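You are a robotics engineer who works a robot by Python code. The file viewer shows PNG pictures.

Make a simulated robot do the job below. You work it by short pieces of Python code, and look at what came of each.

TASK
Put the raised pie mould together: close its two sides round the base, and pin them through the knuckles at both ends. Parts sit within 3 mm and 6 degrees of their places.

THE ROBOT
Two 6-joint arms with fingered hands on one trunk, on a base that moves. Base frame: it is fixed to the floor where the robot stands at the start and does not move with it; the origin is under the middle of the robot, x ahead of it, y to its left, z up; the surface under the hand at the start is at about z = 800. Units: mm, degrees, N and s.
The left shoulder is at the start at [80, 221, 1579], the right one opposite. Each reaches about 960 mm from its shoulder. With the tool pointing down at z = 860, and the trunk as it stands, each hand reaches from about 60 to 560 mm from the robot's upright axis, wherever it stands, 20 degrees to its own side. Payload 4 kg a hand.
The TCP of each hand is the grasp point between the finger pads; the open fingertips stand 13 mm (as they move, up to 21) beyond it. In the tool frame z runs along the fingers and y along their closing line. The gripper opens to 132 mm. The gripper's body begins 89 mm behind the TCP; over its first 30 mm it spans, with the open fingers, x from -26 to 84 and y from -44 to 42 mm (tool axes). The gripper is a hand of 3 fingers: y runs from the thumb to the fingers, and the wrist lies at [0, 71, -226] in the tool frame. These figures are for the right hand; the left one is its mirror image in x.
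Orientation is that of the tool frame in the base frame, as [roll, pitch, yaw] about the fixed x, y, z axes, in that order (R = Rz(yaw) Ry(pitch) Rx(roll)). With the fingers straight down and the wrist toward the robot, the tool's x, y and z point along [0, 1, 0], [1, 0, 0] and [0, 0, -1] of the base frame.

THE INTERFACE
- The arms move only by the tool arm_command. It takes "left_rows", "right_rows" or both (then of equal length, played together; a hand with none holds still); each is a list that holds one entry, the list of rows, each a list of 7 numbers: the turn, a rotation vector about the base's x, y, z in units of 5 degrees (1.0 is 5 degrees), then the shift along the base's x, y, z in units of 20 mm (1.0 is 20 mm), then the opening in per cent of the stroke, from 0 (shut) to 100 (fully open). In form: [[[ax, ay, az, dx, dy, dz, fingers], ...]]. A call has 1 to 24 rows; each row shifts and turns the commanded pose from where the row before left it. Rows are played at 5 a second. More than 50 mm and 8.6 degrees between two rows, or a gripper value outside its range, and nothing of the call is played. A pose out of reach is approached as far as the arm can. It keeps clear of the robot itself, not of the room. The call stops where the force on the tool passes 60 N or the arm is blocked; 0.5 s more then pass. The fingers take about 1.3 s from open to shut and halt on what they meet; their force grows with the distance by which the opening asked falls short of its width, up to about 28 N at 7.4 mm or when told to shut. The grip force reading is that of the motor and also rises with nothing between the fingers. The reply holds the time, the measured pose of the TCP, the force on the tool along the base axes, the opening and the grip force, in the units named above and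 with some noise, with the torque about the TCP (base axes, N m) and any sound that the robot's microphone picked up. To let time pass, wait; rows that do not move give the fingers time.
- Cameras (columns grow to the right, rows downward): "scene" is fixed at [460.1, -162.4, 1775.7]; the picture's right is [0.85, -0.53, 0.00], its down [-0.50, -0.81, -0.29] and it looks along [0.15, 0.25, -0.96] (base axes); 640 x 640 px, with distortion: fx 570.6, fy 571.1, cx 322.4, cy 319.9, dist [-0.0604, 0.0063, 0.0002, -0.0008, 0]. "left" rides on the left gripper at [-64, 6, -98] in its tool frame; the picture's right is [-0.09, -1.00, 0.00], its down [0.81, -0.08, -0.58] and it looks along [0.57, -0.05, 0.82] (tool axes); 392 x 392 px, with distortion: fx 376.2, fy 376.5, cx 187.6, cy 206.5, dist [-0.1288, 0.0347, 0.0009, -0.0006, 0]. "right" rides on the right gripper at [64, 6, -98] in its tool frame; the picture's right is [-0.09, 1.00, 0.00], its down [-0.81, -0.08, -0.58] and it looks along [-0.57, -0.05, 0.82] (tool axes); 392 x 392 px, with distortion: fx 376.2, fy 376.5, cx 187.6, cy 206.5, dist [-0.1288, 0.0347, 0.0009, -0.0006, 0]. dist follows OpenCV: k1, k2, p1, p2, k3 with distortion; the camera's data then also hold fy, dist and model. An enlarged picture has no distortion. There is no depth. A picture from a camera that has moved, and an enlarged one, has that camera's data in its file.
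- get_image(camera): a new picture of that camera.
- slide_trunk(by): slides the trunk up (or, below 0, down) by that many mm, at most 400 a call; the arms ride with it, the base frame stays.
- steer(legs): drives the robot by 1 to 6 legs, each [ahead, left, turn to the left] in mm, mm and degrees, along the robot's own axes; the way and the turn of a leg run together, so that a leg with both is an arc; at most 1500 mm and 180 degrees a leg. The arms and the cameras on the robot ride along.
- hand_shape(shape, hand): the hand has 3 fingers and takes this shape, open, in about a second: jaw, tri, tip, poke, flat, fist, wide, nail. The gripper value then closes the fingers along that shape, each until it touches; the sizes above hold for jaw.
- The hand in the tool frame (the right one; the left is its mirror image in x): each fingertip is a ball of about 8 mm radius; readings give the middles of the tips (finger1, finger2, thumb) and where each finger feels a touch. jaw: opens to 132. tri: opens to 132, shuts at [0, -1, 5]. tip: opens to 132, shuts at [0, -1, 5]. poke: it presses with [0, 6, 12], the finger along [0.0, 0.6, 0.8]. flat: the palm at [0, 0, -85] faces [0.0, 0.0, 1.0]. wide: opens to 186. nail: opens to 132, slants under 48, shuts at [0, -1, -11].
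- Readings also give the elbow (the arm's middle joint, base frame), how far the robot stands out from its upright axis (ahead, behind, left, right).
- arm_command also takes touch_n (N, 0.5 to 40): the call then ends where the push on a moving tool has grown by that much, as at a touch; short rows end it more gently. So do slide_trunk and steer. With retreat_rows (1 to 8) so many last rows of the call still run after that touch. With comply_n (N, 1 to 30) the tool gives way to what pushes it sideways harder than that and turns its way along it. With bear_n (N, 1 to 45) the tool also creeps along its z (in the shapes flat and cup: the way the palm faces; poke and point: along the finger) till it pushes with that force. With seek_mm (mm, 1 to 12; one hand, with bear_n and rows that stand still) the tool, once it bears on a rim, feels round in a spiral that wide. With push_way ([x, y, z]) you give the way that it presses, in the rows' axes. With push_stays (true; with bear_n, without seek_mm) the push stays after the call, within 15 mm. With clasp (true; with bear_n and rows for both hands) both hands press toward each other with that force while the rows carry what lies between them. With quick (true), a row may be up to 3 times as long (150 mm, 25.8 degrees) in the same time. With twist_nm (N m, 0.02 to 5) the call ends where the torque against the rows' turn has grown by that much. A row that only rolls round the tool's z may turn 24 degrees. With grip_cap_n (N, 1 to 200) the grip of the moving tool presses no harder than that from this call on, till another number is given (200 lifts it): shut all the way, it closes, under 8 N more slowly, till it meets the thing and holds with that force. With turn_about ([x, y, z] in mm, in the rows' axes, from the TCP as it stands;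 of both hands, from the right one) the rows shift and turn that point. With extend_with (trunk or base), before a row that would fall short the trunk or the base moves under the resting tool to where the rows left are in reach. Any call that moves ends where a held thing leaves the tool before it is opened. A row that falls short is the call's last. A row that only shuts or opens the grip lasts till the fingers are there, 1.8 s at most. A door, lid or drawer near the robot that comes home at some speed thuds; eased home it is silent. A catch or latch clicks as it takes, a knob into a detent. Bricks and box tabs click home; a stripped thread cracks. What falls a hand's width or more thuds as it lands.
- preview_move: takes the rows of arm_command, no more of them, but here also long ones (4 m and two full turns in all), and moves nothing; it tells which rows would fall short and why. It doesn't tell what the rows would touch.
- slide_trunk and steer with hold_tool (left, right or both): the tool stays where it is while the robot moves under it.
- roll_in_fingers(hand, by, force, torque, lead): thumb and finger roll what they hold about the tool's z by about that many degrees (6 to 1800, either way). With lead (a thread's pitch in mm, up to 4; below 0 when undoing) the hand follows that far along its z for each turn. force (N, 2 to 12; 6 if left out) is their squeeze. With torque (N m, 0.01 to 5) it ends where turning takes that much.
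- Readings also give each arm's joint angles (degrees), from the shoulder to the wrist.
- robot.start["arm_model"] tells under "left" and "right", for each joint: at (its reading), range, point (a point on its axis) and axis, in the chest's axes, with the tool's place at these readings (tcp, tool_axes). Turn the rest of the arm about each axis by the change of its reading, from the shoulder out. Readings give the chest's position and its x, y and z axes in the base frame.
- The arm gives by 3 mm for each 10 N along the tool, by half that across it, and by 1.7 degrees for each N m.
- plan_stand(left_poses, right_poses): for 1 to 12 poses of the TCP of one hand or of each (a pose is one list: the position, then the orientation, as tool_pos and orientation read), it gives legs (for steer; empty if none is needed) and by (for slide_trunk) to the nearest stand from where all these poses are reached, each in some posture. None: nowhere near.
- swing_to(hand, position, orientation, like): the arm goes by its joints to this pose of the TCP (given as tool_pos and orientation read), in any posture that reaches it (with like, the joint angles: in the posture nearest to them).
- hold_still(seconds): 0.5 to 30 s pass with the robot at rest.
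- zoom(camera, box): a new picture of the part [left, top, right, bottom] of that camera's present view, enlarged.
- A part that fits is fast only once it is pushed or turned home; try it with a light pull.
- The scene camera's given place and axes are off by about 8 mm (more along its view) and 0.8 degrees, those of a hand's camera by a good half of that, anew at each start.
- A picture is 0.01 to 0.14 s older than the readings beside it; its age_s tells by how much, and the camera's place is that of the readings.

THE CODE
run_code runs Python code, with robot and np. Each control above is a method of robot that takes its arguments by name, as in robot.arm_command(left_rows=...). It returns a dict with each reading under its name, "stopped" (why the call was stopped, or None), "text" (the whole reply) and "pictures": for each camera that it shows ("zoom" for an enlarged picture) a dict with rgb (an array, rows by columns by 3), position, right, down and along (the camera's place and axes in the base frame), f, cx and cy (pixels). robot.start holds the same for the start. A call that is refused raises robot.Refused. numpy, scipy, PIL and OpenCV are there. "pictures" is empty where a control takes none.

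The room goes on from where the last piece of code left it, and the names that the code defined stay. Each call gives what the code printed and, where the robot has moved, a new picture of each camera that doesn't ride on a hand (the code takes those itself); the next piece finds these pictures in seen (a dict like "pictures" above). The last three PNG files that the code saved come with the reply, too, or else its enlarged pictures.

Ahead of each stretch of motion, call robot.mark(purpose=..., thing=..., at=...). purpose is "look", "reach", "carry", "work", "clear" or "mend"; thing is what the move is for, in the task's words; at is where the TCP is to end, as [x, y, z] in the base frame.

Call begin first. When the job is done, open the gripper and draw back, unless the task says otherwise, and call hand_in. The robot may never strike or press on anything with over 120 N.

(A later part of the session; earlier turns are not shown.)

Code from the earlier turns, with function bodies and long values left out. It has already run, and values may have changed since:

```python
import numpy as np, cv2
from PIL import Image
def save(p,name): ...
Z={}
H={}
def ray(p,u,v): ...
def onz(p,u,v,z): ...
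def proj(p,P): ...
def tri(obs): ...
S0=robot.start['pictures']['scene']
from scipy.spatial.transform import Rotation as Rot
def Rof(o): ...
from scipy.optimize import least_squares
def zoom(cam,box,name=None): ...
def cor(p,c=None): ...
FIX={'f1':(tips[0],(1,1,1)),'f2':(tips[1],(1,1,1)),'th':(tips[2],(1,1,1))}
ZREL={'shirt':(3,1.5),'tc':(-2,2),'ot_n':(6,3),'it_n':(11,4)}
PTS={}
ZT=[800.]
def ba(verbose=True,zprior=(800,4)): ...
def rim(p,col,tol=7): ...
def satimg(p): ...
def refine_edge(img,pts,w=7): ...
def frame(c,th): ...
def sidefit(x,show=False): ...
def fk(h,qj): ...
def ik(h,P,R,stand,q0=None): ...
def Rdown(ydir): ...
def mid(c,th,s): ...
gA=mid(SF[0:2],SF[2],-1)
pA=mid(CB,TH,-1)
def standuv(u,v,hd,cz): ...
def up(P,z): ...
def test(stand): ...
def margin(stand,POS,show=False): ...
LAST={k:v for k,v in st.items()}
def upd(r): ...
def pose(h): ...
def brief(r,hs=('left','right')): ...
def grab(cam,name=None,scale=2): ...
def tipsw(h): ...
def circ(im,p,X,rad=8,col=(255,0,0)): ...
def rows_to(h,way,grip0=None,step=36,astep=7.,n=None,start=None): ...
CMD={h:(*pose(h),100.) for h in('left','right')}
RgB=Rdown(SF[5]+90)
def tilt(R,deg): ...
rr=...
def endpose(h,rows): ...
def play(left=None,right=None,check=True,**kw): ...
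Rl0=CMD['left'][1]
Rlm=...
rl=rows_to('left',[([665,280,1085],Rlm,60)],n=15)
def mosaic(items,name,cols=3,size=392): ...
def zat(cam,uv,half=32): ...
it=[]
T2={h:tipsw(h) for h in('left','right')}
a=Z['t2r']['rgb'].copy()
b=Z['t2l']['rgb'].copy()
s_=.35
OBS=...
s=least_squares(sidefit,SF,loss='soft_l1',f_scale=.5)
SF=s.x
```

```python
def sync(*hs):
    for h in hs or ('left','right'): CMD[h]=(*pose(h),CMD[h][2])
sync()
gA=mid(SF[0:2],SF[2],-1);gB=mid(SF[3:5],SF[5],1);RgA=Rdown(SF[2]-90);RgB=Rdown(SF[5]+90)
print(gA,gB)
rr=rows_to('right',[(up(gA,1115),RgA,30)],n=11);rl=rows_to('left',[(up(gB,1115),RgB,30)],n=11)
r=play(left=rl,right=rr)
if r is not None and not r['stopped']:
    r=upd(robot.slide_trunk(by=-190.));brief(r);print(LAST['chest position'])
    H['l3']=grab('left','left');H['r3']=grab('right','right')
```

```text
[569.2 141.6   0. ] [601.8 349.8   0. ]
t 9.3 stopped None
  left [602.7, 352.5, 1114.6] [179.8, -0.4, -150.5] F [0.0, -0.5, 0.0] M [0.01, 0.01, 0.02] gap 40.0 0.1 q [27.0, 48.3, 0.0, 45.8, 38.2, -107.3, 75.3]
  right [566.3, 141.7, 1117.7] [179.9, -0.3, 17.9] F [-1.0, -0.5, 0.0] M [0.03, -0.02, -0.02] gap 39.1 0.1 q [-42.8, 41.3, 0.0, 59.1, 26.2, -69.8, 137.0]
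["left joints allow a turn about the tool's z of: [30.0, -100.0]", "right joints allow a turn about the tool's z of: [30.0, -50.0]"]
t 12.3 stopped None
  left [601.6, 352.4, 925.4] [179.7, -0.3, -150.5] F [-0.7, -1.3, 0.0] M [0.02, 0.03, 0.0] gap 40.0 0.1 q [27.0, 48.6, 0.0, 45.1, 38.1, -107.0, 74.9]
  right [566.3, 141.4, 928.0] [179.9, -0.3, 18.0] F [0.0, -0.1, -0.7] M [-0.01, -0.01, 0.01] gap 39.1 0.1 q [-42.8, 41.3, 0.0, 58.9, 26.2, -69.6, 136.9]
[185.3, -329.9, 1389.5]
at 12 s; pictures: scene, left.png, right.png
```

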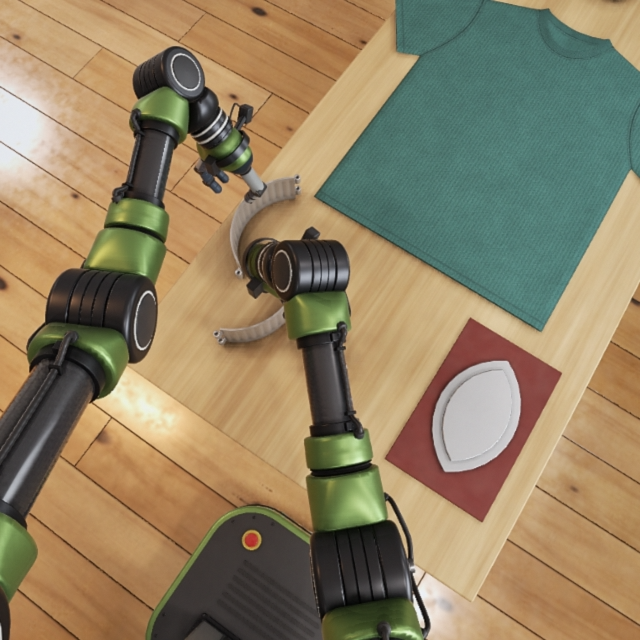

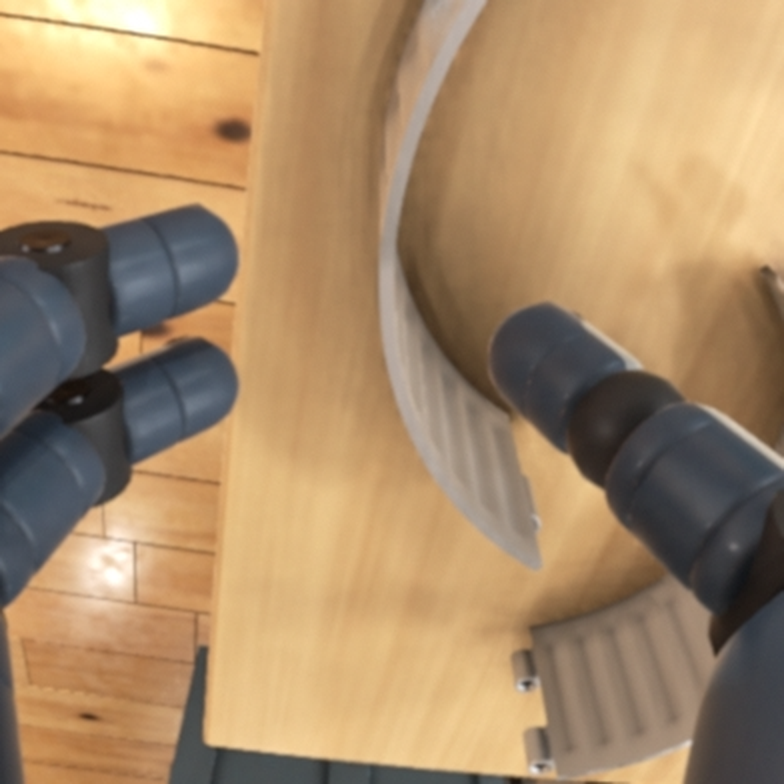

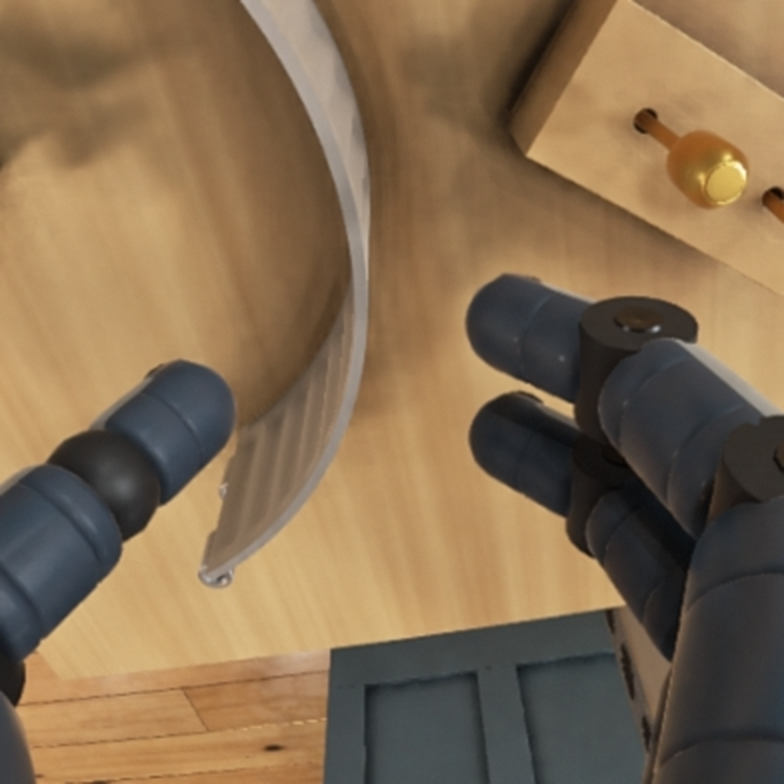

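```python
G=dict(Ri=110.,d=55.,t=3.4,h=76.,Lk=105.,zk=(24.5,49.,65.5))
def side_curves(s,G=G):
    """curves in the mould frame (a,n,z); s=+1 left side (B), -1 right side (A)"""
    al=np.arccos((G['d']+.6)/G['Ri']);ph=np.linspace(-al,al,41);C=[]
    for R in(G['Ri'],G['Ri']+G['t']):
        for z in(0,G['h']): C.append(np.c_[R*np.sin(ph),s*(R*np.cos(ph)-G['d']),z+0*ph])
    w=np.linspace(0,2*np.pi,25)
    for e,z in((s,G['zk'][0]),(s,G['zk'][2]),(-s,G['zk'][1])):
        C.append(np.c_[e*G['Lk']+5.75*np.cos(w),5.75*np.sin(w),z+0*w])
    return C
def T_of(c,th,z): return np.array([c[0],c[1],z],float),Rot.from_euler('z',th,degrees=True).as_matrix()
def draw(im,p,curves,T=None,col=(255,0,0),scale=1):
    q=cor(p)
    for C in curves:
        X=C if T is None else T[0]+C@T[1].T
        if ((X-q['position'])@q['along']).min()<20: 
            X=X[((X-q['position'])@q['along'])>20]
            if len(X)<2: continue
        uv=(proj(q,X)+.5)*scale-.5
        ok=(np.abs(uv-im.shape[0]/2).max(1)<im.shape[0]*.8)
        for i in range(len(uv)-1):
            if ok[i] and ok[i+1]: cv2.line(im,tuple(np.round(uv[i]*8).astype(int).tolist()),tuple(np.round(uv[i+1]*8).astype(int).tolist()),col,1,cv2.LINE_AA,3)
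    return im
def big(p,scale=2): return np.array(Image.fromarray(p['rgb']).resize((p['rgb'].shape[1]*scale,)*2,Image.LANCZOS))
TA=T_of(SF[0:2],SF[2],ZT[0]);TB=T_of(SF[3:5],SF[5],ZT[0])
ims=[]
for k in('l3','r3'):
    im=big(H[k]);draw(im,H[k],side_curves(-1),TA,scale=2);draw(im,H[k],side_curves(1),TB,scale=2);ims.append(im)
Image.fromarray(np.hstack(ims)).save('o.png')
it=[]
for k,cam,uv,hf in [('r3pin','right',(347,80),44),('r3Ad','right',(112,265),40),('r3blk','right',(275,60),40),('l3Ad','left',(272,350),42),('l3Bs','left',(262,262),32)]:
    Z[k]=zat(cam,uv,hf);it.append((k,Z[k]['rgb']))
mosaic(it,'m1')
Z['s3Bd']=zat('scene',(292,186),25);save(Z['s3Bd'],'m2.png')
```

```text
at 12 s; pictures: o.png, m1.png, m2.png
```

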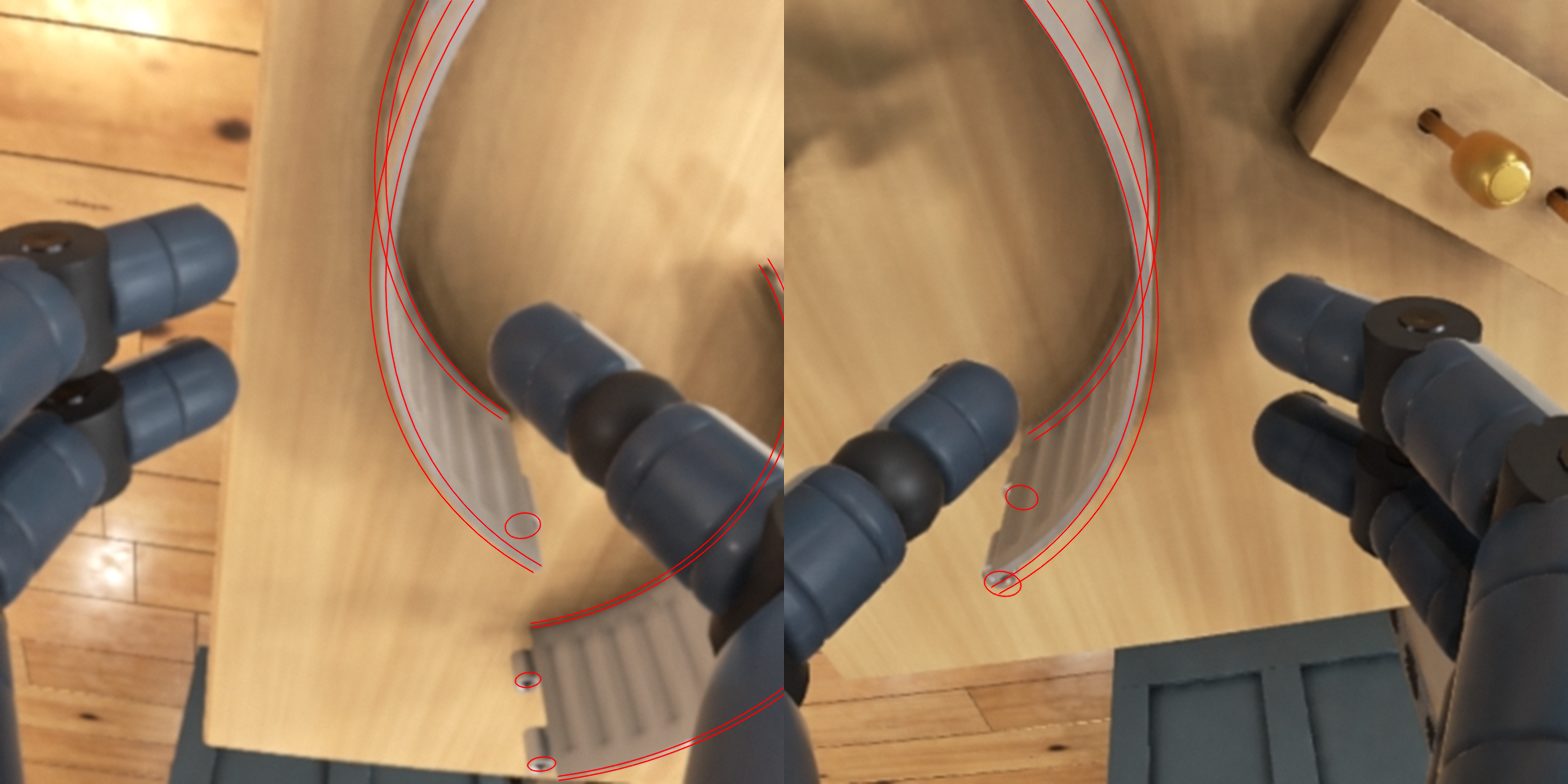

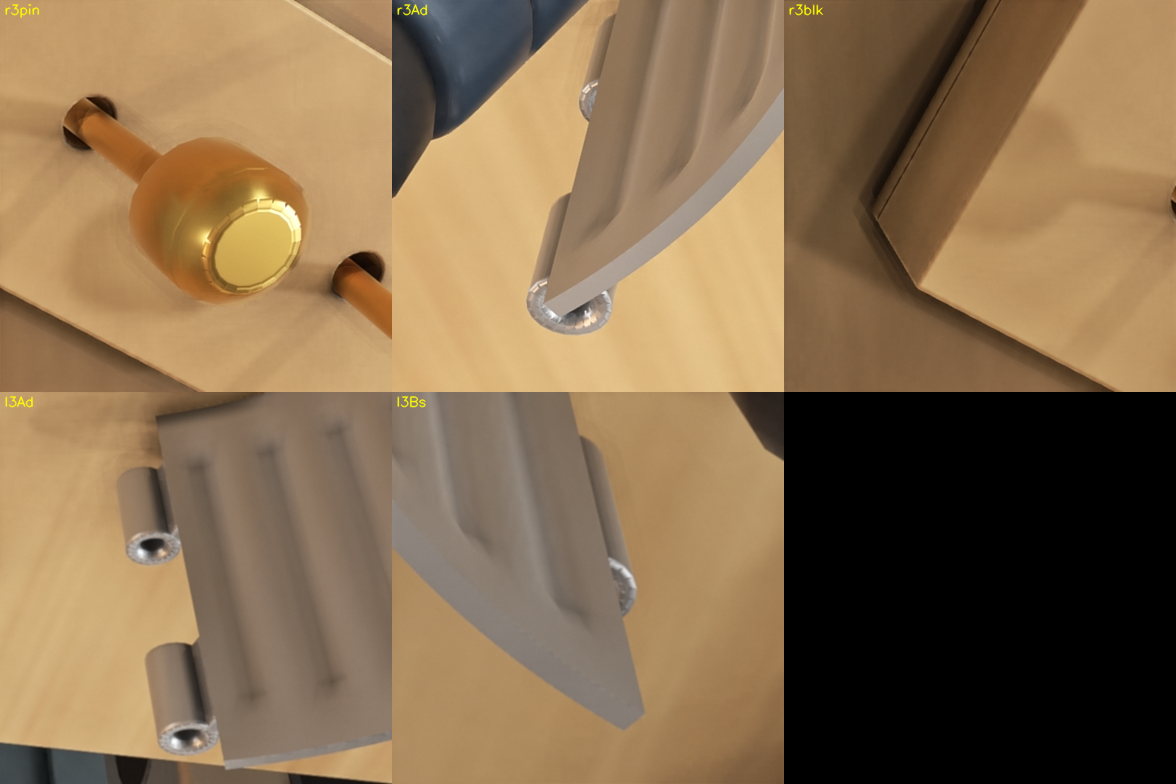

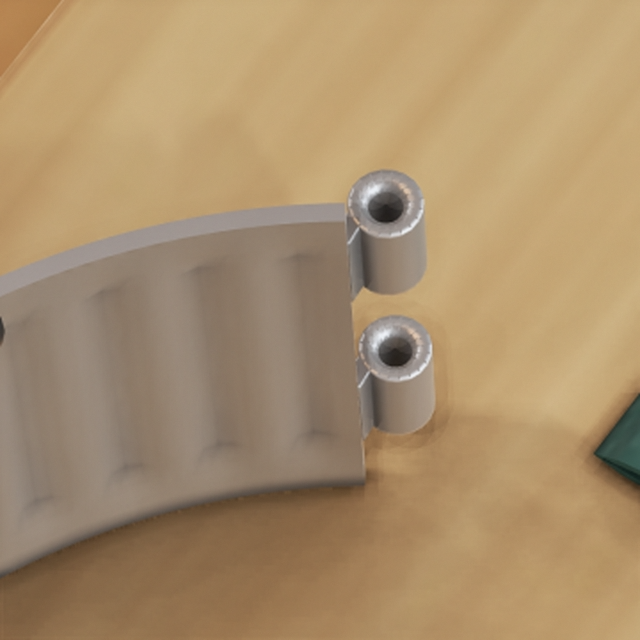

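```python
OBS+=[('h1',Z['r3pin'],90,123,s_),('h1',Z['pins'],299,238,s_),('p1',Z['r3pin'],253,246,s_),('p1',Z['pins'],304,184,s_),('h2',Z['r3pin'],358,276,s_),('h2',Z['pins'],364,425,s_),
('Adc',Z['r3Ad'],153,303,s_),('Ad3',Z['r3Ad'],178,305,s_),('blk',Z['r3blk'],134,287,s_),('blk',Z['pins'],171,172,s_),
('Ad1',Z['l3Ad'],153,156,s_),('Ad3',Z['l3Ad'],188,345,s_),('Adc',Z['l3Ad'],224,370,s_),('Bsc',Z['l3Bs'],253,321,s_),
('Bd3',Z['s3Bd'],385,204,s_),('Bd3',Z['k3'],54,185,s_),('Bd1',Z['s3Bd'],395,349,s_),('Bdb',Z['s3Bd'],365,485,s_)]
T3={h:tipsw(h) for h in('left','right')}
for h in 'lr':
    for n,t in zip(('f1','f2','th'),T3['left' if h=='l' else 'right']): FIX[h+'3'+n]=(t,(.5,.5,.5))
OBS+=[('r3f1',H['r3'],515/2,322/2,.7),('r3f2',H['r3'],512/2,435/2,.7),('r3th',H['r3'],188/2,407/2,.7),
('l3f1',H['l3'],189/2,255/2,.7),('l3f2',H['l3'],196/2,382/2,.7),('l3th',H['l3'],538/2,352/2,.7)]
ba()
s=least_squares(sidefit,SF,loss='soft_l1',f_scale=.5);SF=s.x
print(dict(zip('cAx cAy thA cBx cBy thB Ri d t h Lk zk1 zk2 zk3 Le ye'.split(),s.x.round(1).tolist())))
TA=T_of(SF[0:2],SF[2],ZT[0]);TB=T_of(SF[3:5],SF[5],ZT[0]);G['h']=75.;G['zk']=(24.,48.,65.)
ims=[]
for k in('l3','r3'):
    im=big(H[k]);draw(im,H[k],side_curves(-1),TA,scale=2);draw(im,H[k],side_curves(1),TB,scale=2);ims.append(im)
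Image.fromarray(np.hstack(ims)).save('o.png')
```

```text
{'scene': array([-3.39, -3.31, -8.48,  0.99,  0.2 , -0.26]), 'left': array([ 1.99,  5.98,  1.01, -0.05, -0.1 , -0.3 ]), 'right': array([ 6.98, -2.68, -7.79, -0.04, -0.35, -0.53])} 801.844515927765 75.17977220960746
Ad1 [451.84 163.65 827.36] [('s', array([-0.35, -0.38])), ('l', array([0.84, 1.18])), ('l', array([ 0.26, -0.68]))]
Ad3 [452.05 163.48 867.01] [('s', array([-0.03, -0.16])), ('l', array([0.09, 0.77])), ('r', array([-0.11, -0.1 ])), ('l', array([ 0.33, -0.56]))]
Adc [461.41 165.22 876.62] [('s', array([-0.1 ,  0.33])), ('l', array([-1.28, -0.41])), ('r', array([0.48, 0.81])), ('l', array([ 0.82, -0.09]))]
As [651.7  227.3  850.86] [('s', array([-0.22, -0.04])), ('l', array([ 0.11, -0.16])), ('l', array([0.45, 0.02]))]
Asc [642.18 223.9  876.8 ] [('s', array([0.11, 0.01])), ('l', array([-0.06,  0.07]))]
Bd1 [723.37 354.4  820.94] [('l', array([-0.02,  0.37])), ('s', array([0.06, 0.08])), ('l', array([-0.75, -1.79])), ('s', array([0.1 , 0.18]))]
Bd3 [723.67 355.25 859.76] [('s', array([-0.03,  0.14])), ('l', array([-0.12,  0.08]))]
Bdb [712.84 347.08 801.75] [('l', array([ 0.63, -0.07])), ('s', array([ 0.19, -0.1 ])), ('s', array([ 0.1 , -0.24]))]
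Bs [538.81 248.27 849.28] [('s', array([0.46, 0.2 ])), ('l', array([-0.39,  0.3 ]))]
Bsb [547.25 253.91 801.71] [('s', array([ 0.4 , -0.07])), ('l', array([-0.16,  0.4 ]))]
Bsc [546.49 253.45 876.93] [('s', array([-0.23,  0.11])), ('l', array([ 0.06, -0.95])), ('l', array([-0.3 ,  0.66]))]
blk [591.62 103.51 835.64] [('r', array([ 0.15, -0.11])), ('s', array([-0.22, -0.02]))]
f1 [ 796.27  209.12 1079.6 ] [('s', array([-0.63, -0.04]))]
f2 [ 796.59  233.58 1078.36] [('s', array([-1.9 ,  1.85]))]
h1 [607.73  76.26 835.01] [('r', array([ 0.07, -0.07])), ('s', array([-0.13,  0.01]))]
h2 [597.77  33.4  834.99] [('r', array([ 0.06, -0.07])), ('s', array([-0.13,  0.02]))]
it_n [ 680.74 -216.79  814.26] [('r', array([-0.18, -0.12])), ('s', array([ 0.26, -0.24])), ('r', array([-0.61,  0.43]))]
l2f1 [ 678.04  326.06 1089.83] [('l', array([-0.69,  0.27]))]
l2f2 [ 654.65  328.94 1087.56] [('l', array([-0.9 ,  1.05]))]
l2th [ 656.43  233.69 1072.17] [('l', array([0.96, 1.12]))]
l3f1 [597.85 382.04 919.99] [('l', array([-0.26, -1.1 ]))]
l3f2 [577.91 370.35 920.51] [('l', array([-0.2, -0.8]))]
l3th [615.33 327.3  920.97] [('l', array([-0.03, -0.42]))]
mat1 [ 588.38 -156.04  806.22] [('s', array([0.03, 0.17])), ('r', array([-0.13, -0.16]))]
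mat2 [ 668.82 -326.47  804.22] [('s', array([ 0.04, -0.02])), ('r', array([-0.1,  0. ]))]
ot_n [ 661.41 -226.16  808.65] [('s', array([-0.02,  0.05])), ('r', array([0.06, 0.09])), ('r', array([-0.07, -0.04]))]
p1 [607.39  73.85 882.19] [('r', array([-0.01,  0.01])), ('s', array([ 0.03, -0.  ]))]
r2f1 [ 819.08 -145.85 1026.31] [('s', array([1.2 , 0.44])), ('r', array([-0.79, -0.64]))]
r2f2 [ 798.06 -156.56 1026.29] [('s', array([0.3, 0.7])), ('r', array([-1.04,  0.34]))]
r2th [ 763.56  -67.26 1026.96] [('s', array([ 1., -0.])), ('r', array([-0.24, -0.47]))]
r3f1 [586.47 117.97 922.66] [('r', array([ 0.7 , -0.82]))]
r3f2 [563.19 110.74 921.51] [('r', array([ 0.4 , -0.16]))]
r3th [557.47 168.56 923.86] [('r', array([-0.07, -0.05]))]
shirt [745.15 331.57 804.64] [('s', array([ 0.24, -0.21])), ('l', array([0.3 , 0.04]))]
tc [ 583.89 -417.48  800.57] [('s', array([0.1, 0.5])), ('r', array([ 0.19, -0.81]))]
th [ 664.15  220.55 1008.06] [('s', array([-0.66, -0.77]))]
v1 [ 830.88 -129.89  814.9 ] [('r', array([0.13, 0.01])), ('s', array([-0.11, -0.08]))]
v2 [ 843.54 -156.48  814.4 ] [('r', array([0.21, 0.01])), ('s', array([-0.4 , -0.21]))]
{'cAx': 551.8, 'cAy': 196.0, 'thA': 17.9, 'cBx': 630.3, 'cBy': 300.1, 'thB': 29.2, 'Ri': 109.9, 'd': 54.9, 't': 3.4, 'h': 73.7, 'Lk': 105.0, 'zk1': 23.8, 'zk2': 46.7, 'zk3': 63.9, 'Le': 95.1, 'ye': 0.6}
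at 12 s; pictures: o.png
```

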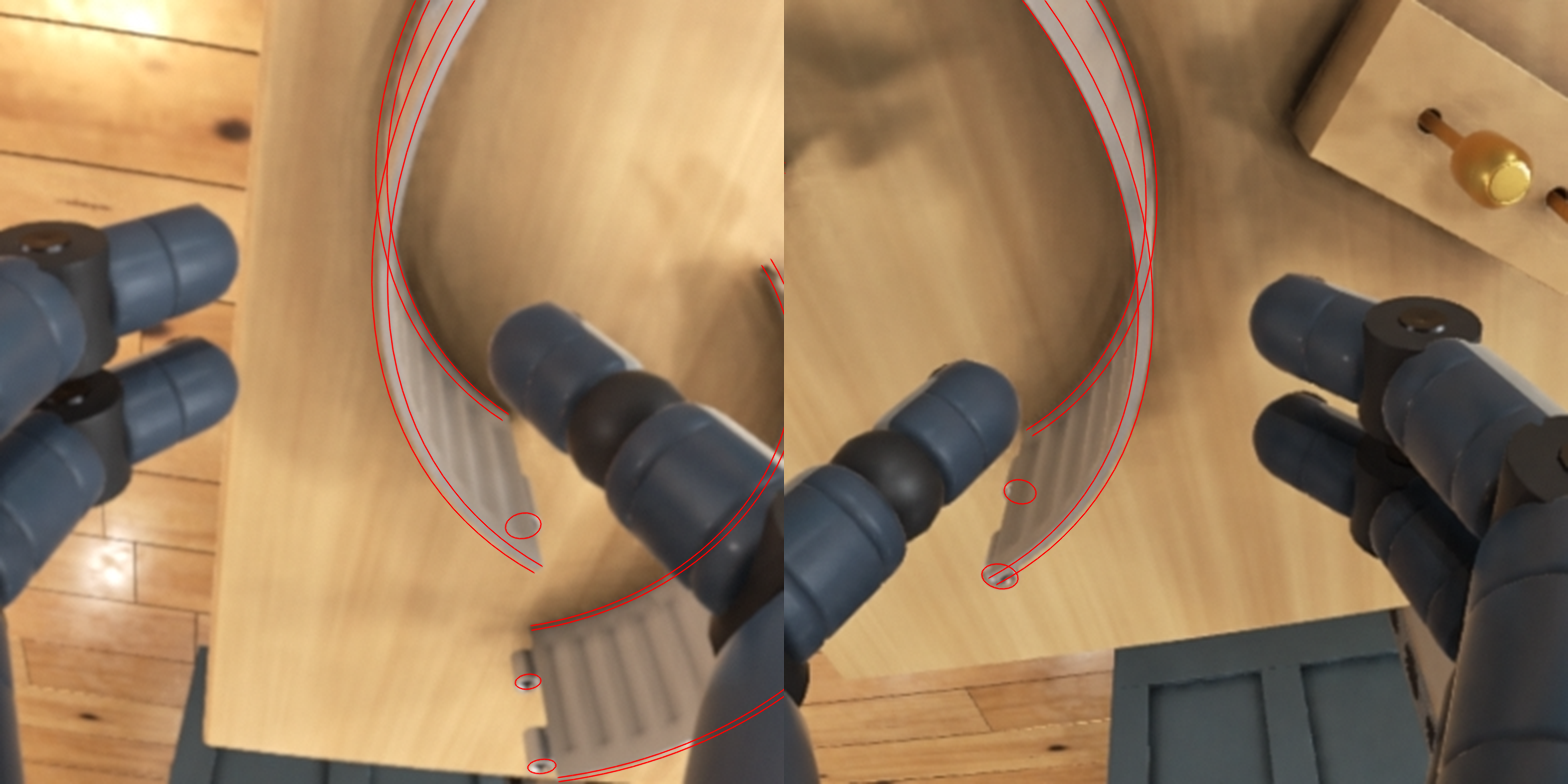

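```python
def tool_plane(h,p,u,v,x0,PR=None):
    P,R=PR or pose(h);o,d=ray(cor(p),u,v);o=R.T@(o-P);d=R.T@d
    return o+d*(x0-o[0])/d[0]
print(LAST['right_fingertips'])
for nm,uv,x0 in [('tip',(515,322),12),('dip cap',(637,322),21),('pip cap',(790,455),22),('thumb tip',(188,407),0),('thumb dip',(105,485),0)]:
    print(nm,tool_plane('right',H['r3'],uv[0]/2,uv[1]/2,x0))
gA=mid(SF[0:2],SF[2],-1);gB=mid(SF[3:5],SF[5],1);RgA=Rdown(SF[2]-90);RgB=Rdown(SF[5]+90)
print(RgA.T@(PTS['p1']-up(gA,860)))
```

```text
[[12.3, 28.9, 5.6], [-12.4, 28.4, 6.5], [0.0, -28.6, 4.1]]
tip [12.  27.6  3.7]
dip cap [ 21.   41.1 -14.8]
pip cap [ 22.   48.2 -45.2]
thumb tip [  0.  -28.5   4. ]
thumb dip [  0.  -37.4 -16. ]
[ 15.3  76.5 -22.2]
at 12 s; pictures: none, as the robot has not moved
```

```python
sync()
_,aB,nB=frame(SF[3:5],SF[5]);gB2=gB-1.3*nB
rr=rows_to('right',[(up(gA,858),RgA,17)],n=5);rl=rows_to('left',[(up(gB2,858),RgB,17)],n=5)
r=play(left=rl,right=rr)
H['l4']=grab('left');H['r4']=grab('right')
ims=[]
for k in('l4','r4'):
    im=big(H[k]);draw(im,H[k],side_curves(-1),TA,scale=2);draw(im,H[k],side_curves(1),TB,scale=2);ims.append(im)
Image.fromarray(np.hstack(ims)).save('o.png')
print(RgA.T@(up(gA,858)-pose('right')[0]),RgB.T@(up(gB2,858)-pose('left')[0]))
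eA=RgA.T@(up(gA,858)-pose('right')[0]);eB=RgB.T@(up(gB2,858)-pose('left')[0])
if not r['stopped'] and abs(eA[1])<1.5 and abs(eB[1])<1.5:
    z=[[0,0,0,0,0,0,0.]]
    r=play(left=z,right=z,check=False);print(r['text'])
    H['l5']=grab('left');H['r5']=grab('right')
    ims=[]
    for k in('l5','r5'):
        im=big(H[k]);draw(im,H[k],side_curves(-1),TA,scale=2);draw(im,H[k],side_curves(1),TB,scale=2);ims.append(im)
    Image.fromarray(np.hstack(ims)).save('o2.png')
```

```text
t 14.0 stopped None
  left [605.1, 349.7, 857.6] [-180.0, 0.0, -151.1] F [-0.5, 0.1, 0.6] M [0.01, 0.03, 0.02] gap 22.3 0.1 q [26.7, 53.7, 0.0, 23.6, 36.6, -94.0, 64.6]
  right [569.8, 142.3, 858.7] [-179.8, 0.2, 18.0] F [-0.4, -0.2, 0.0] M [0.01, -0.02, -0.03] gap 21.5 0.1 q [-42.4, 42.7, 0.0, 44.6, 29.8, -58.4, 129.8]
["left joints allow a turn about the tool's z of: [0.0, -100.0]", "right joints allow a turn about the tool's z of: [30.0, -30.0]"]
[-0.6  0.2  0.7] [ 2.1  0.  -0.4]
t 16.0 stopped None
  left [606.0, 349.6, 856.4] [-180.0, 0.0, -151.0] F [0.9, -0.9, -0.1] M [0.03, 0.0, 0.04] gap 1.1 28.2 q [26.7, 53.7, 0.0, 23.7, 36.6, -94.0, 64.6]
  right [569.6, 142.3, 858.4] [-179.9, 0.2, 18.0] F [-0.1, -0.5, -0.6] M [-0.05, 0.0, 0.01] gap 1.6 28.5 q [-42.5, 42.6, 0.0, 44.7, 29.7, -58.4, 129.9]
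["left joints allow a turn about the tool's z of: [0.0, -100.0]", "right joints allow a turn about the tool's z of: [30.0, -30.0]"]
t: 16.0
left_tool_pos: [606.0, 349.6, 856.4]
left_orientation: [-180.0, 0.0, -151.0]
left_ft_force: [0.9, -0.9, -0.1]
left_mean force: [-0.06, 0.07, 0.1]
left_moment: [0.03, 0.0, 0.04]
left_finger_gap: 1.1
left_finger_force: 28.2
left_shape: jaw
left_fingertips: [[-12.3, 6.8, 3.9], [12.7, 7.0, 3.7], [-0.4, -6.1, 2.0]]
left_touch: [[-10.2, 2.3, 3.6], [11.2, 0.9, 4.0], [-0.4, -1.3, 2.4]]
left_joint angles: [26.7, 53.7, 0.0, 23.7, 36.6, -94.0, 64.6]
left_elbow: [365.5, 155.0, 1196.6]
right_tool_pos: [569.6, 142.3, 858.4]
right_orientation: [-179.9, 0.2, 18.0]
right_ft_force: [-0.1, -0.5, -0.6]
right_mean force: [0.14, 0.01, 0.09]
right_moment: [-0.05, 0.0, 0.01]
right_finger_gap: 1.6
right_finger_force: 28.5
right_shape: jaw
right_fingertips: [[11.7, 6.0, 4.1], [-11.8, 5.9, 4.1], [-0.1, -7.3, 1.3]]
right_touch: [[10.9, -0.5, 3.6], [-10.0, -0.2, 3.6], [0.1, -1.4, 3.5]]
right_joint angles: [-42.5, 42.6, 0.0, 44.7, 29.7, -58.4, 129.9]
right_elbow: [459.4, -241.3, 1138.5]
left joints allow a turn about the tool's z of: [0.0, -100.0]
right joints allow a turn about the tool's z of: [30.0, -30.0]
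trunk travel left (down, up): [-641.0, 199.0]
robot x, y, heading: [180.9, -335.5, 24.9]
stands out: [759.0, 290.0, 582.0, 319.0]
chest position: [186.3, -329.4, 1388.6]
chest axes: [[0.9088, 0.4171, -0.0037], [-0.4171, 0.9089, -0.0022], [0.0024, 0.0036, 1.0]]
at 16 s; pictures: scene, o.png, o2.png
```

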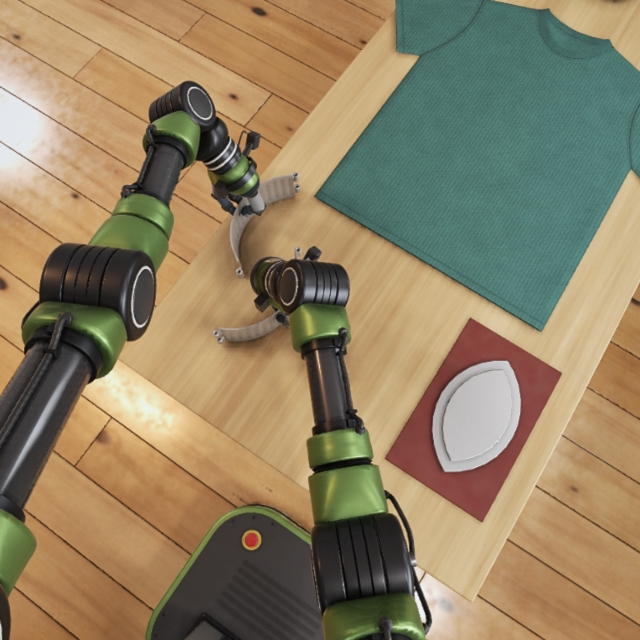

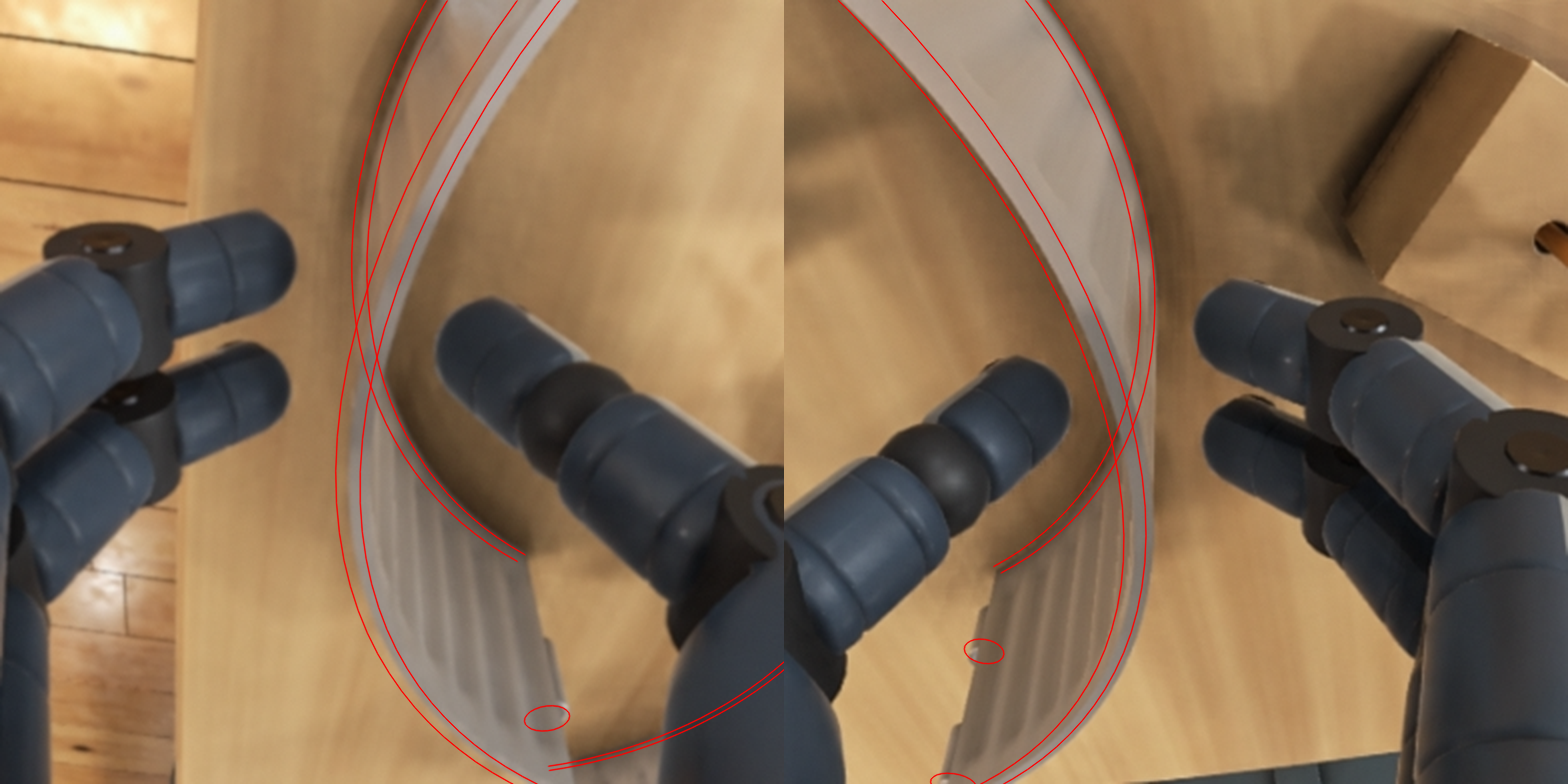

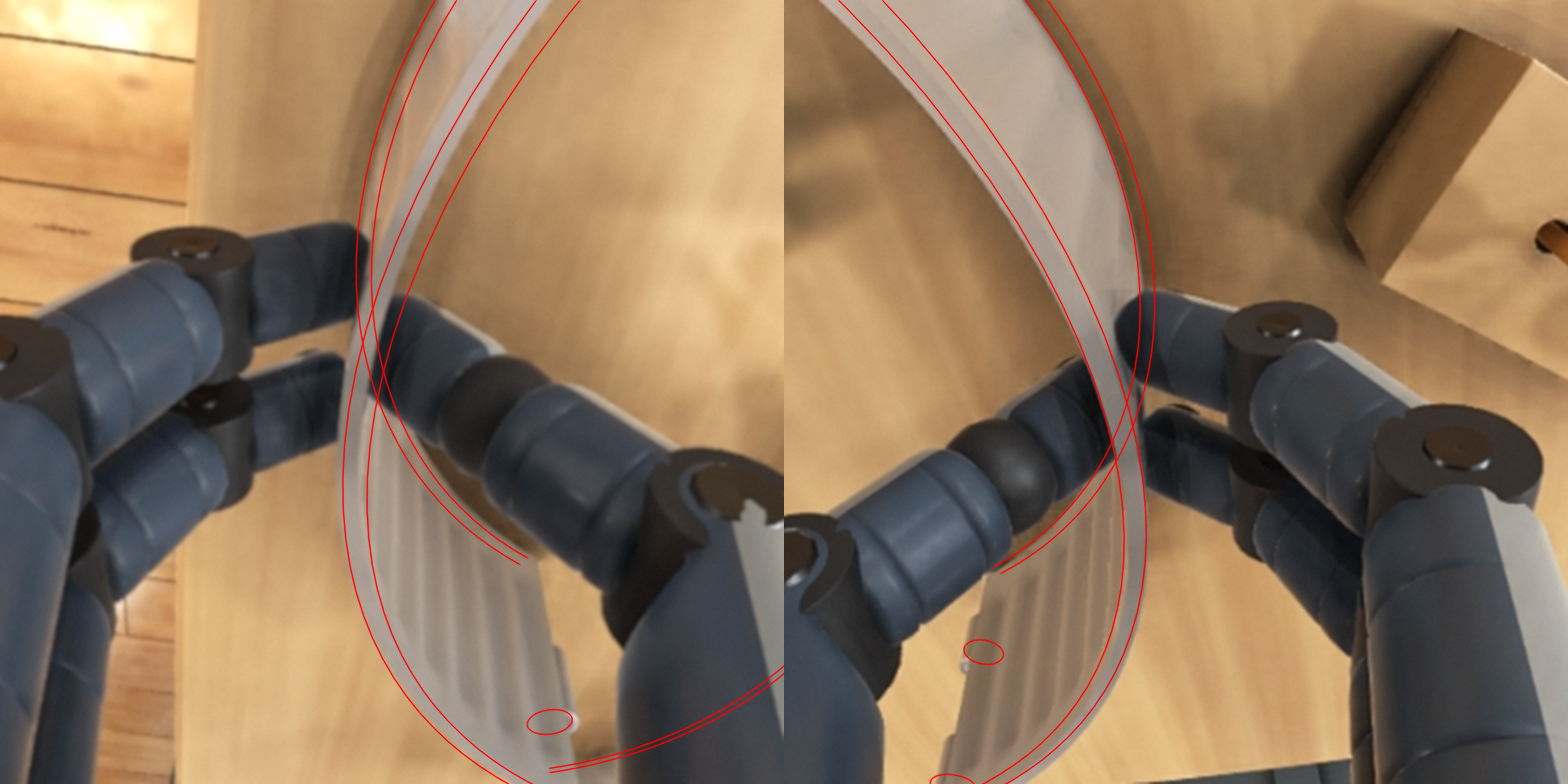

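```python
def kn(T,s,e,k): # knuckle top centre, world
    return T[0]+T[1]@np.array([e*G['Lk'],0,G['zk'][k]])
def endviews(tag,TA,TB,half=27,cols=2,which='AdAsBdBs'):
    it=[]
    for nm,T,s,e in(('Ad',TA,-1,-1),('As',TA,-1,1),('Bd',TB,1,1),('Bs',TB,1,-1)):
        if nm not in which: continue
        X=T[0]+T[1]@np.array([e*98,0,40.]);p=zat('scene',proj(cor(S0),X)[0],half);Z[tag+nm]=p
        it.append((tag+nm,draw(p['rgb'].copy(),p,side_curves(s),T)))
    mosaic(it,tag,cols)
endviews('g',TA,TB)
PG={h:pose(h) for h in('left','right')}
sync()
robot.mark(purpose='carry',thing='the two sides of the mould',at=[float(pA[0]),float(pA[1]),866.])
rr=rows_to('right',[(pose('right')[0]+[0,0,22],RgA,0)],n=3);rl=rows_to('left',[(pose('left')[0]+[0,0,22],RgB,0)],n=3)
r=play(left=rl,right=rr)
def carried(T,PR0,PR1):
    dR=PR1[1]@PR0[1].T;return PR1[0]+dR@(T[0]-PR0[0]),dR@T[1]
TA1=carried(TA,PG['right'],pose('right'));TB1=carried(TB,PG['left'],pose('left'))
endviews('u',TA1,TB1)
H['l6']=grab('left');H['r6']=grab('right')
ims=[]
for k in('l6','r6'):
    im=big(H[k]);draw(im,H[k],side_curves(-1),TA1,scale=2);draw(im,H[k],side_curves(1),TB1,scale=2);ims.append(im)
Image.fromarray(np.hstack(ims)).save('o2.png')
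```

```text
t 17.8 stopped None
  left [603.7, 348.3, 881.3] [179.9, 0.0, -151.1] F [-0.6, -0.2, -0.5] M [0.02, -0.03, 0.0] gap 1.1 28.1 q [26.8, 49.5, 0.0, 35.9, 37.2, -100.4, 69.4]
  right [569.8, 140.8, 880.5] [-179.9, 0.2, 18.0] F [0.3, 0.0, -1.2] M [-0.06, 0.0, 0.0] gap 1.6 27.9 q [-42.4, 41.5, 0.0, 50.5, 28.5, -62.5, 132.4]
["left joints allow a turn about the tool's z of: [10.0, -100.0]", "right joints allow a turn about the tool's z of: [30.0, -40.0]"]
at 18 s; pictures: scene, g.png, u.png, o2.png
```

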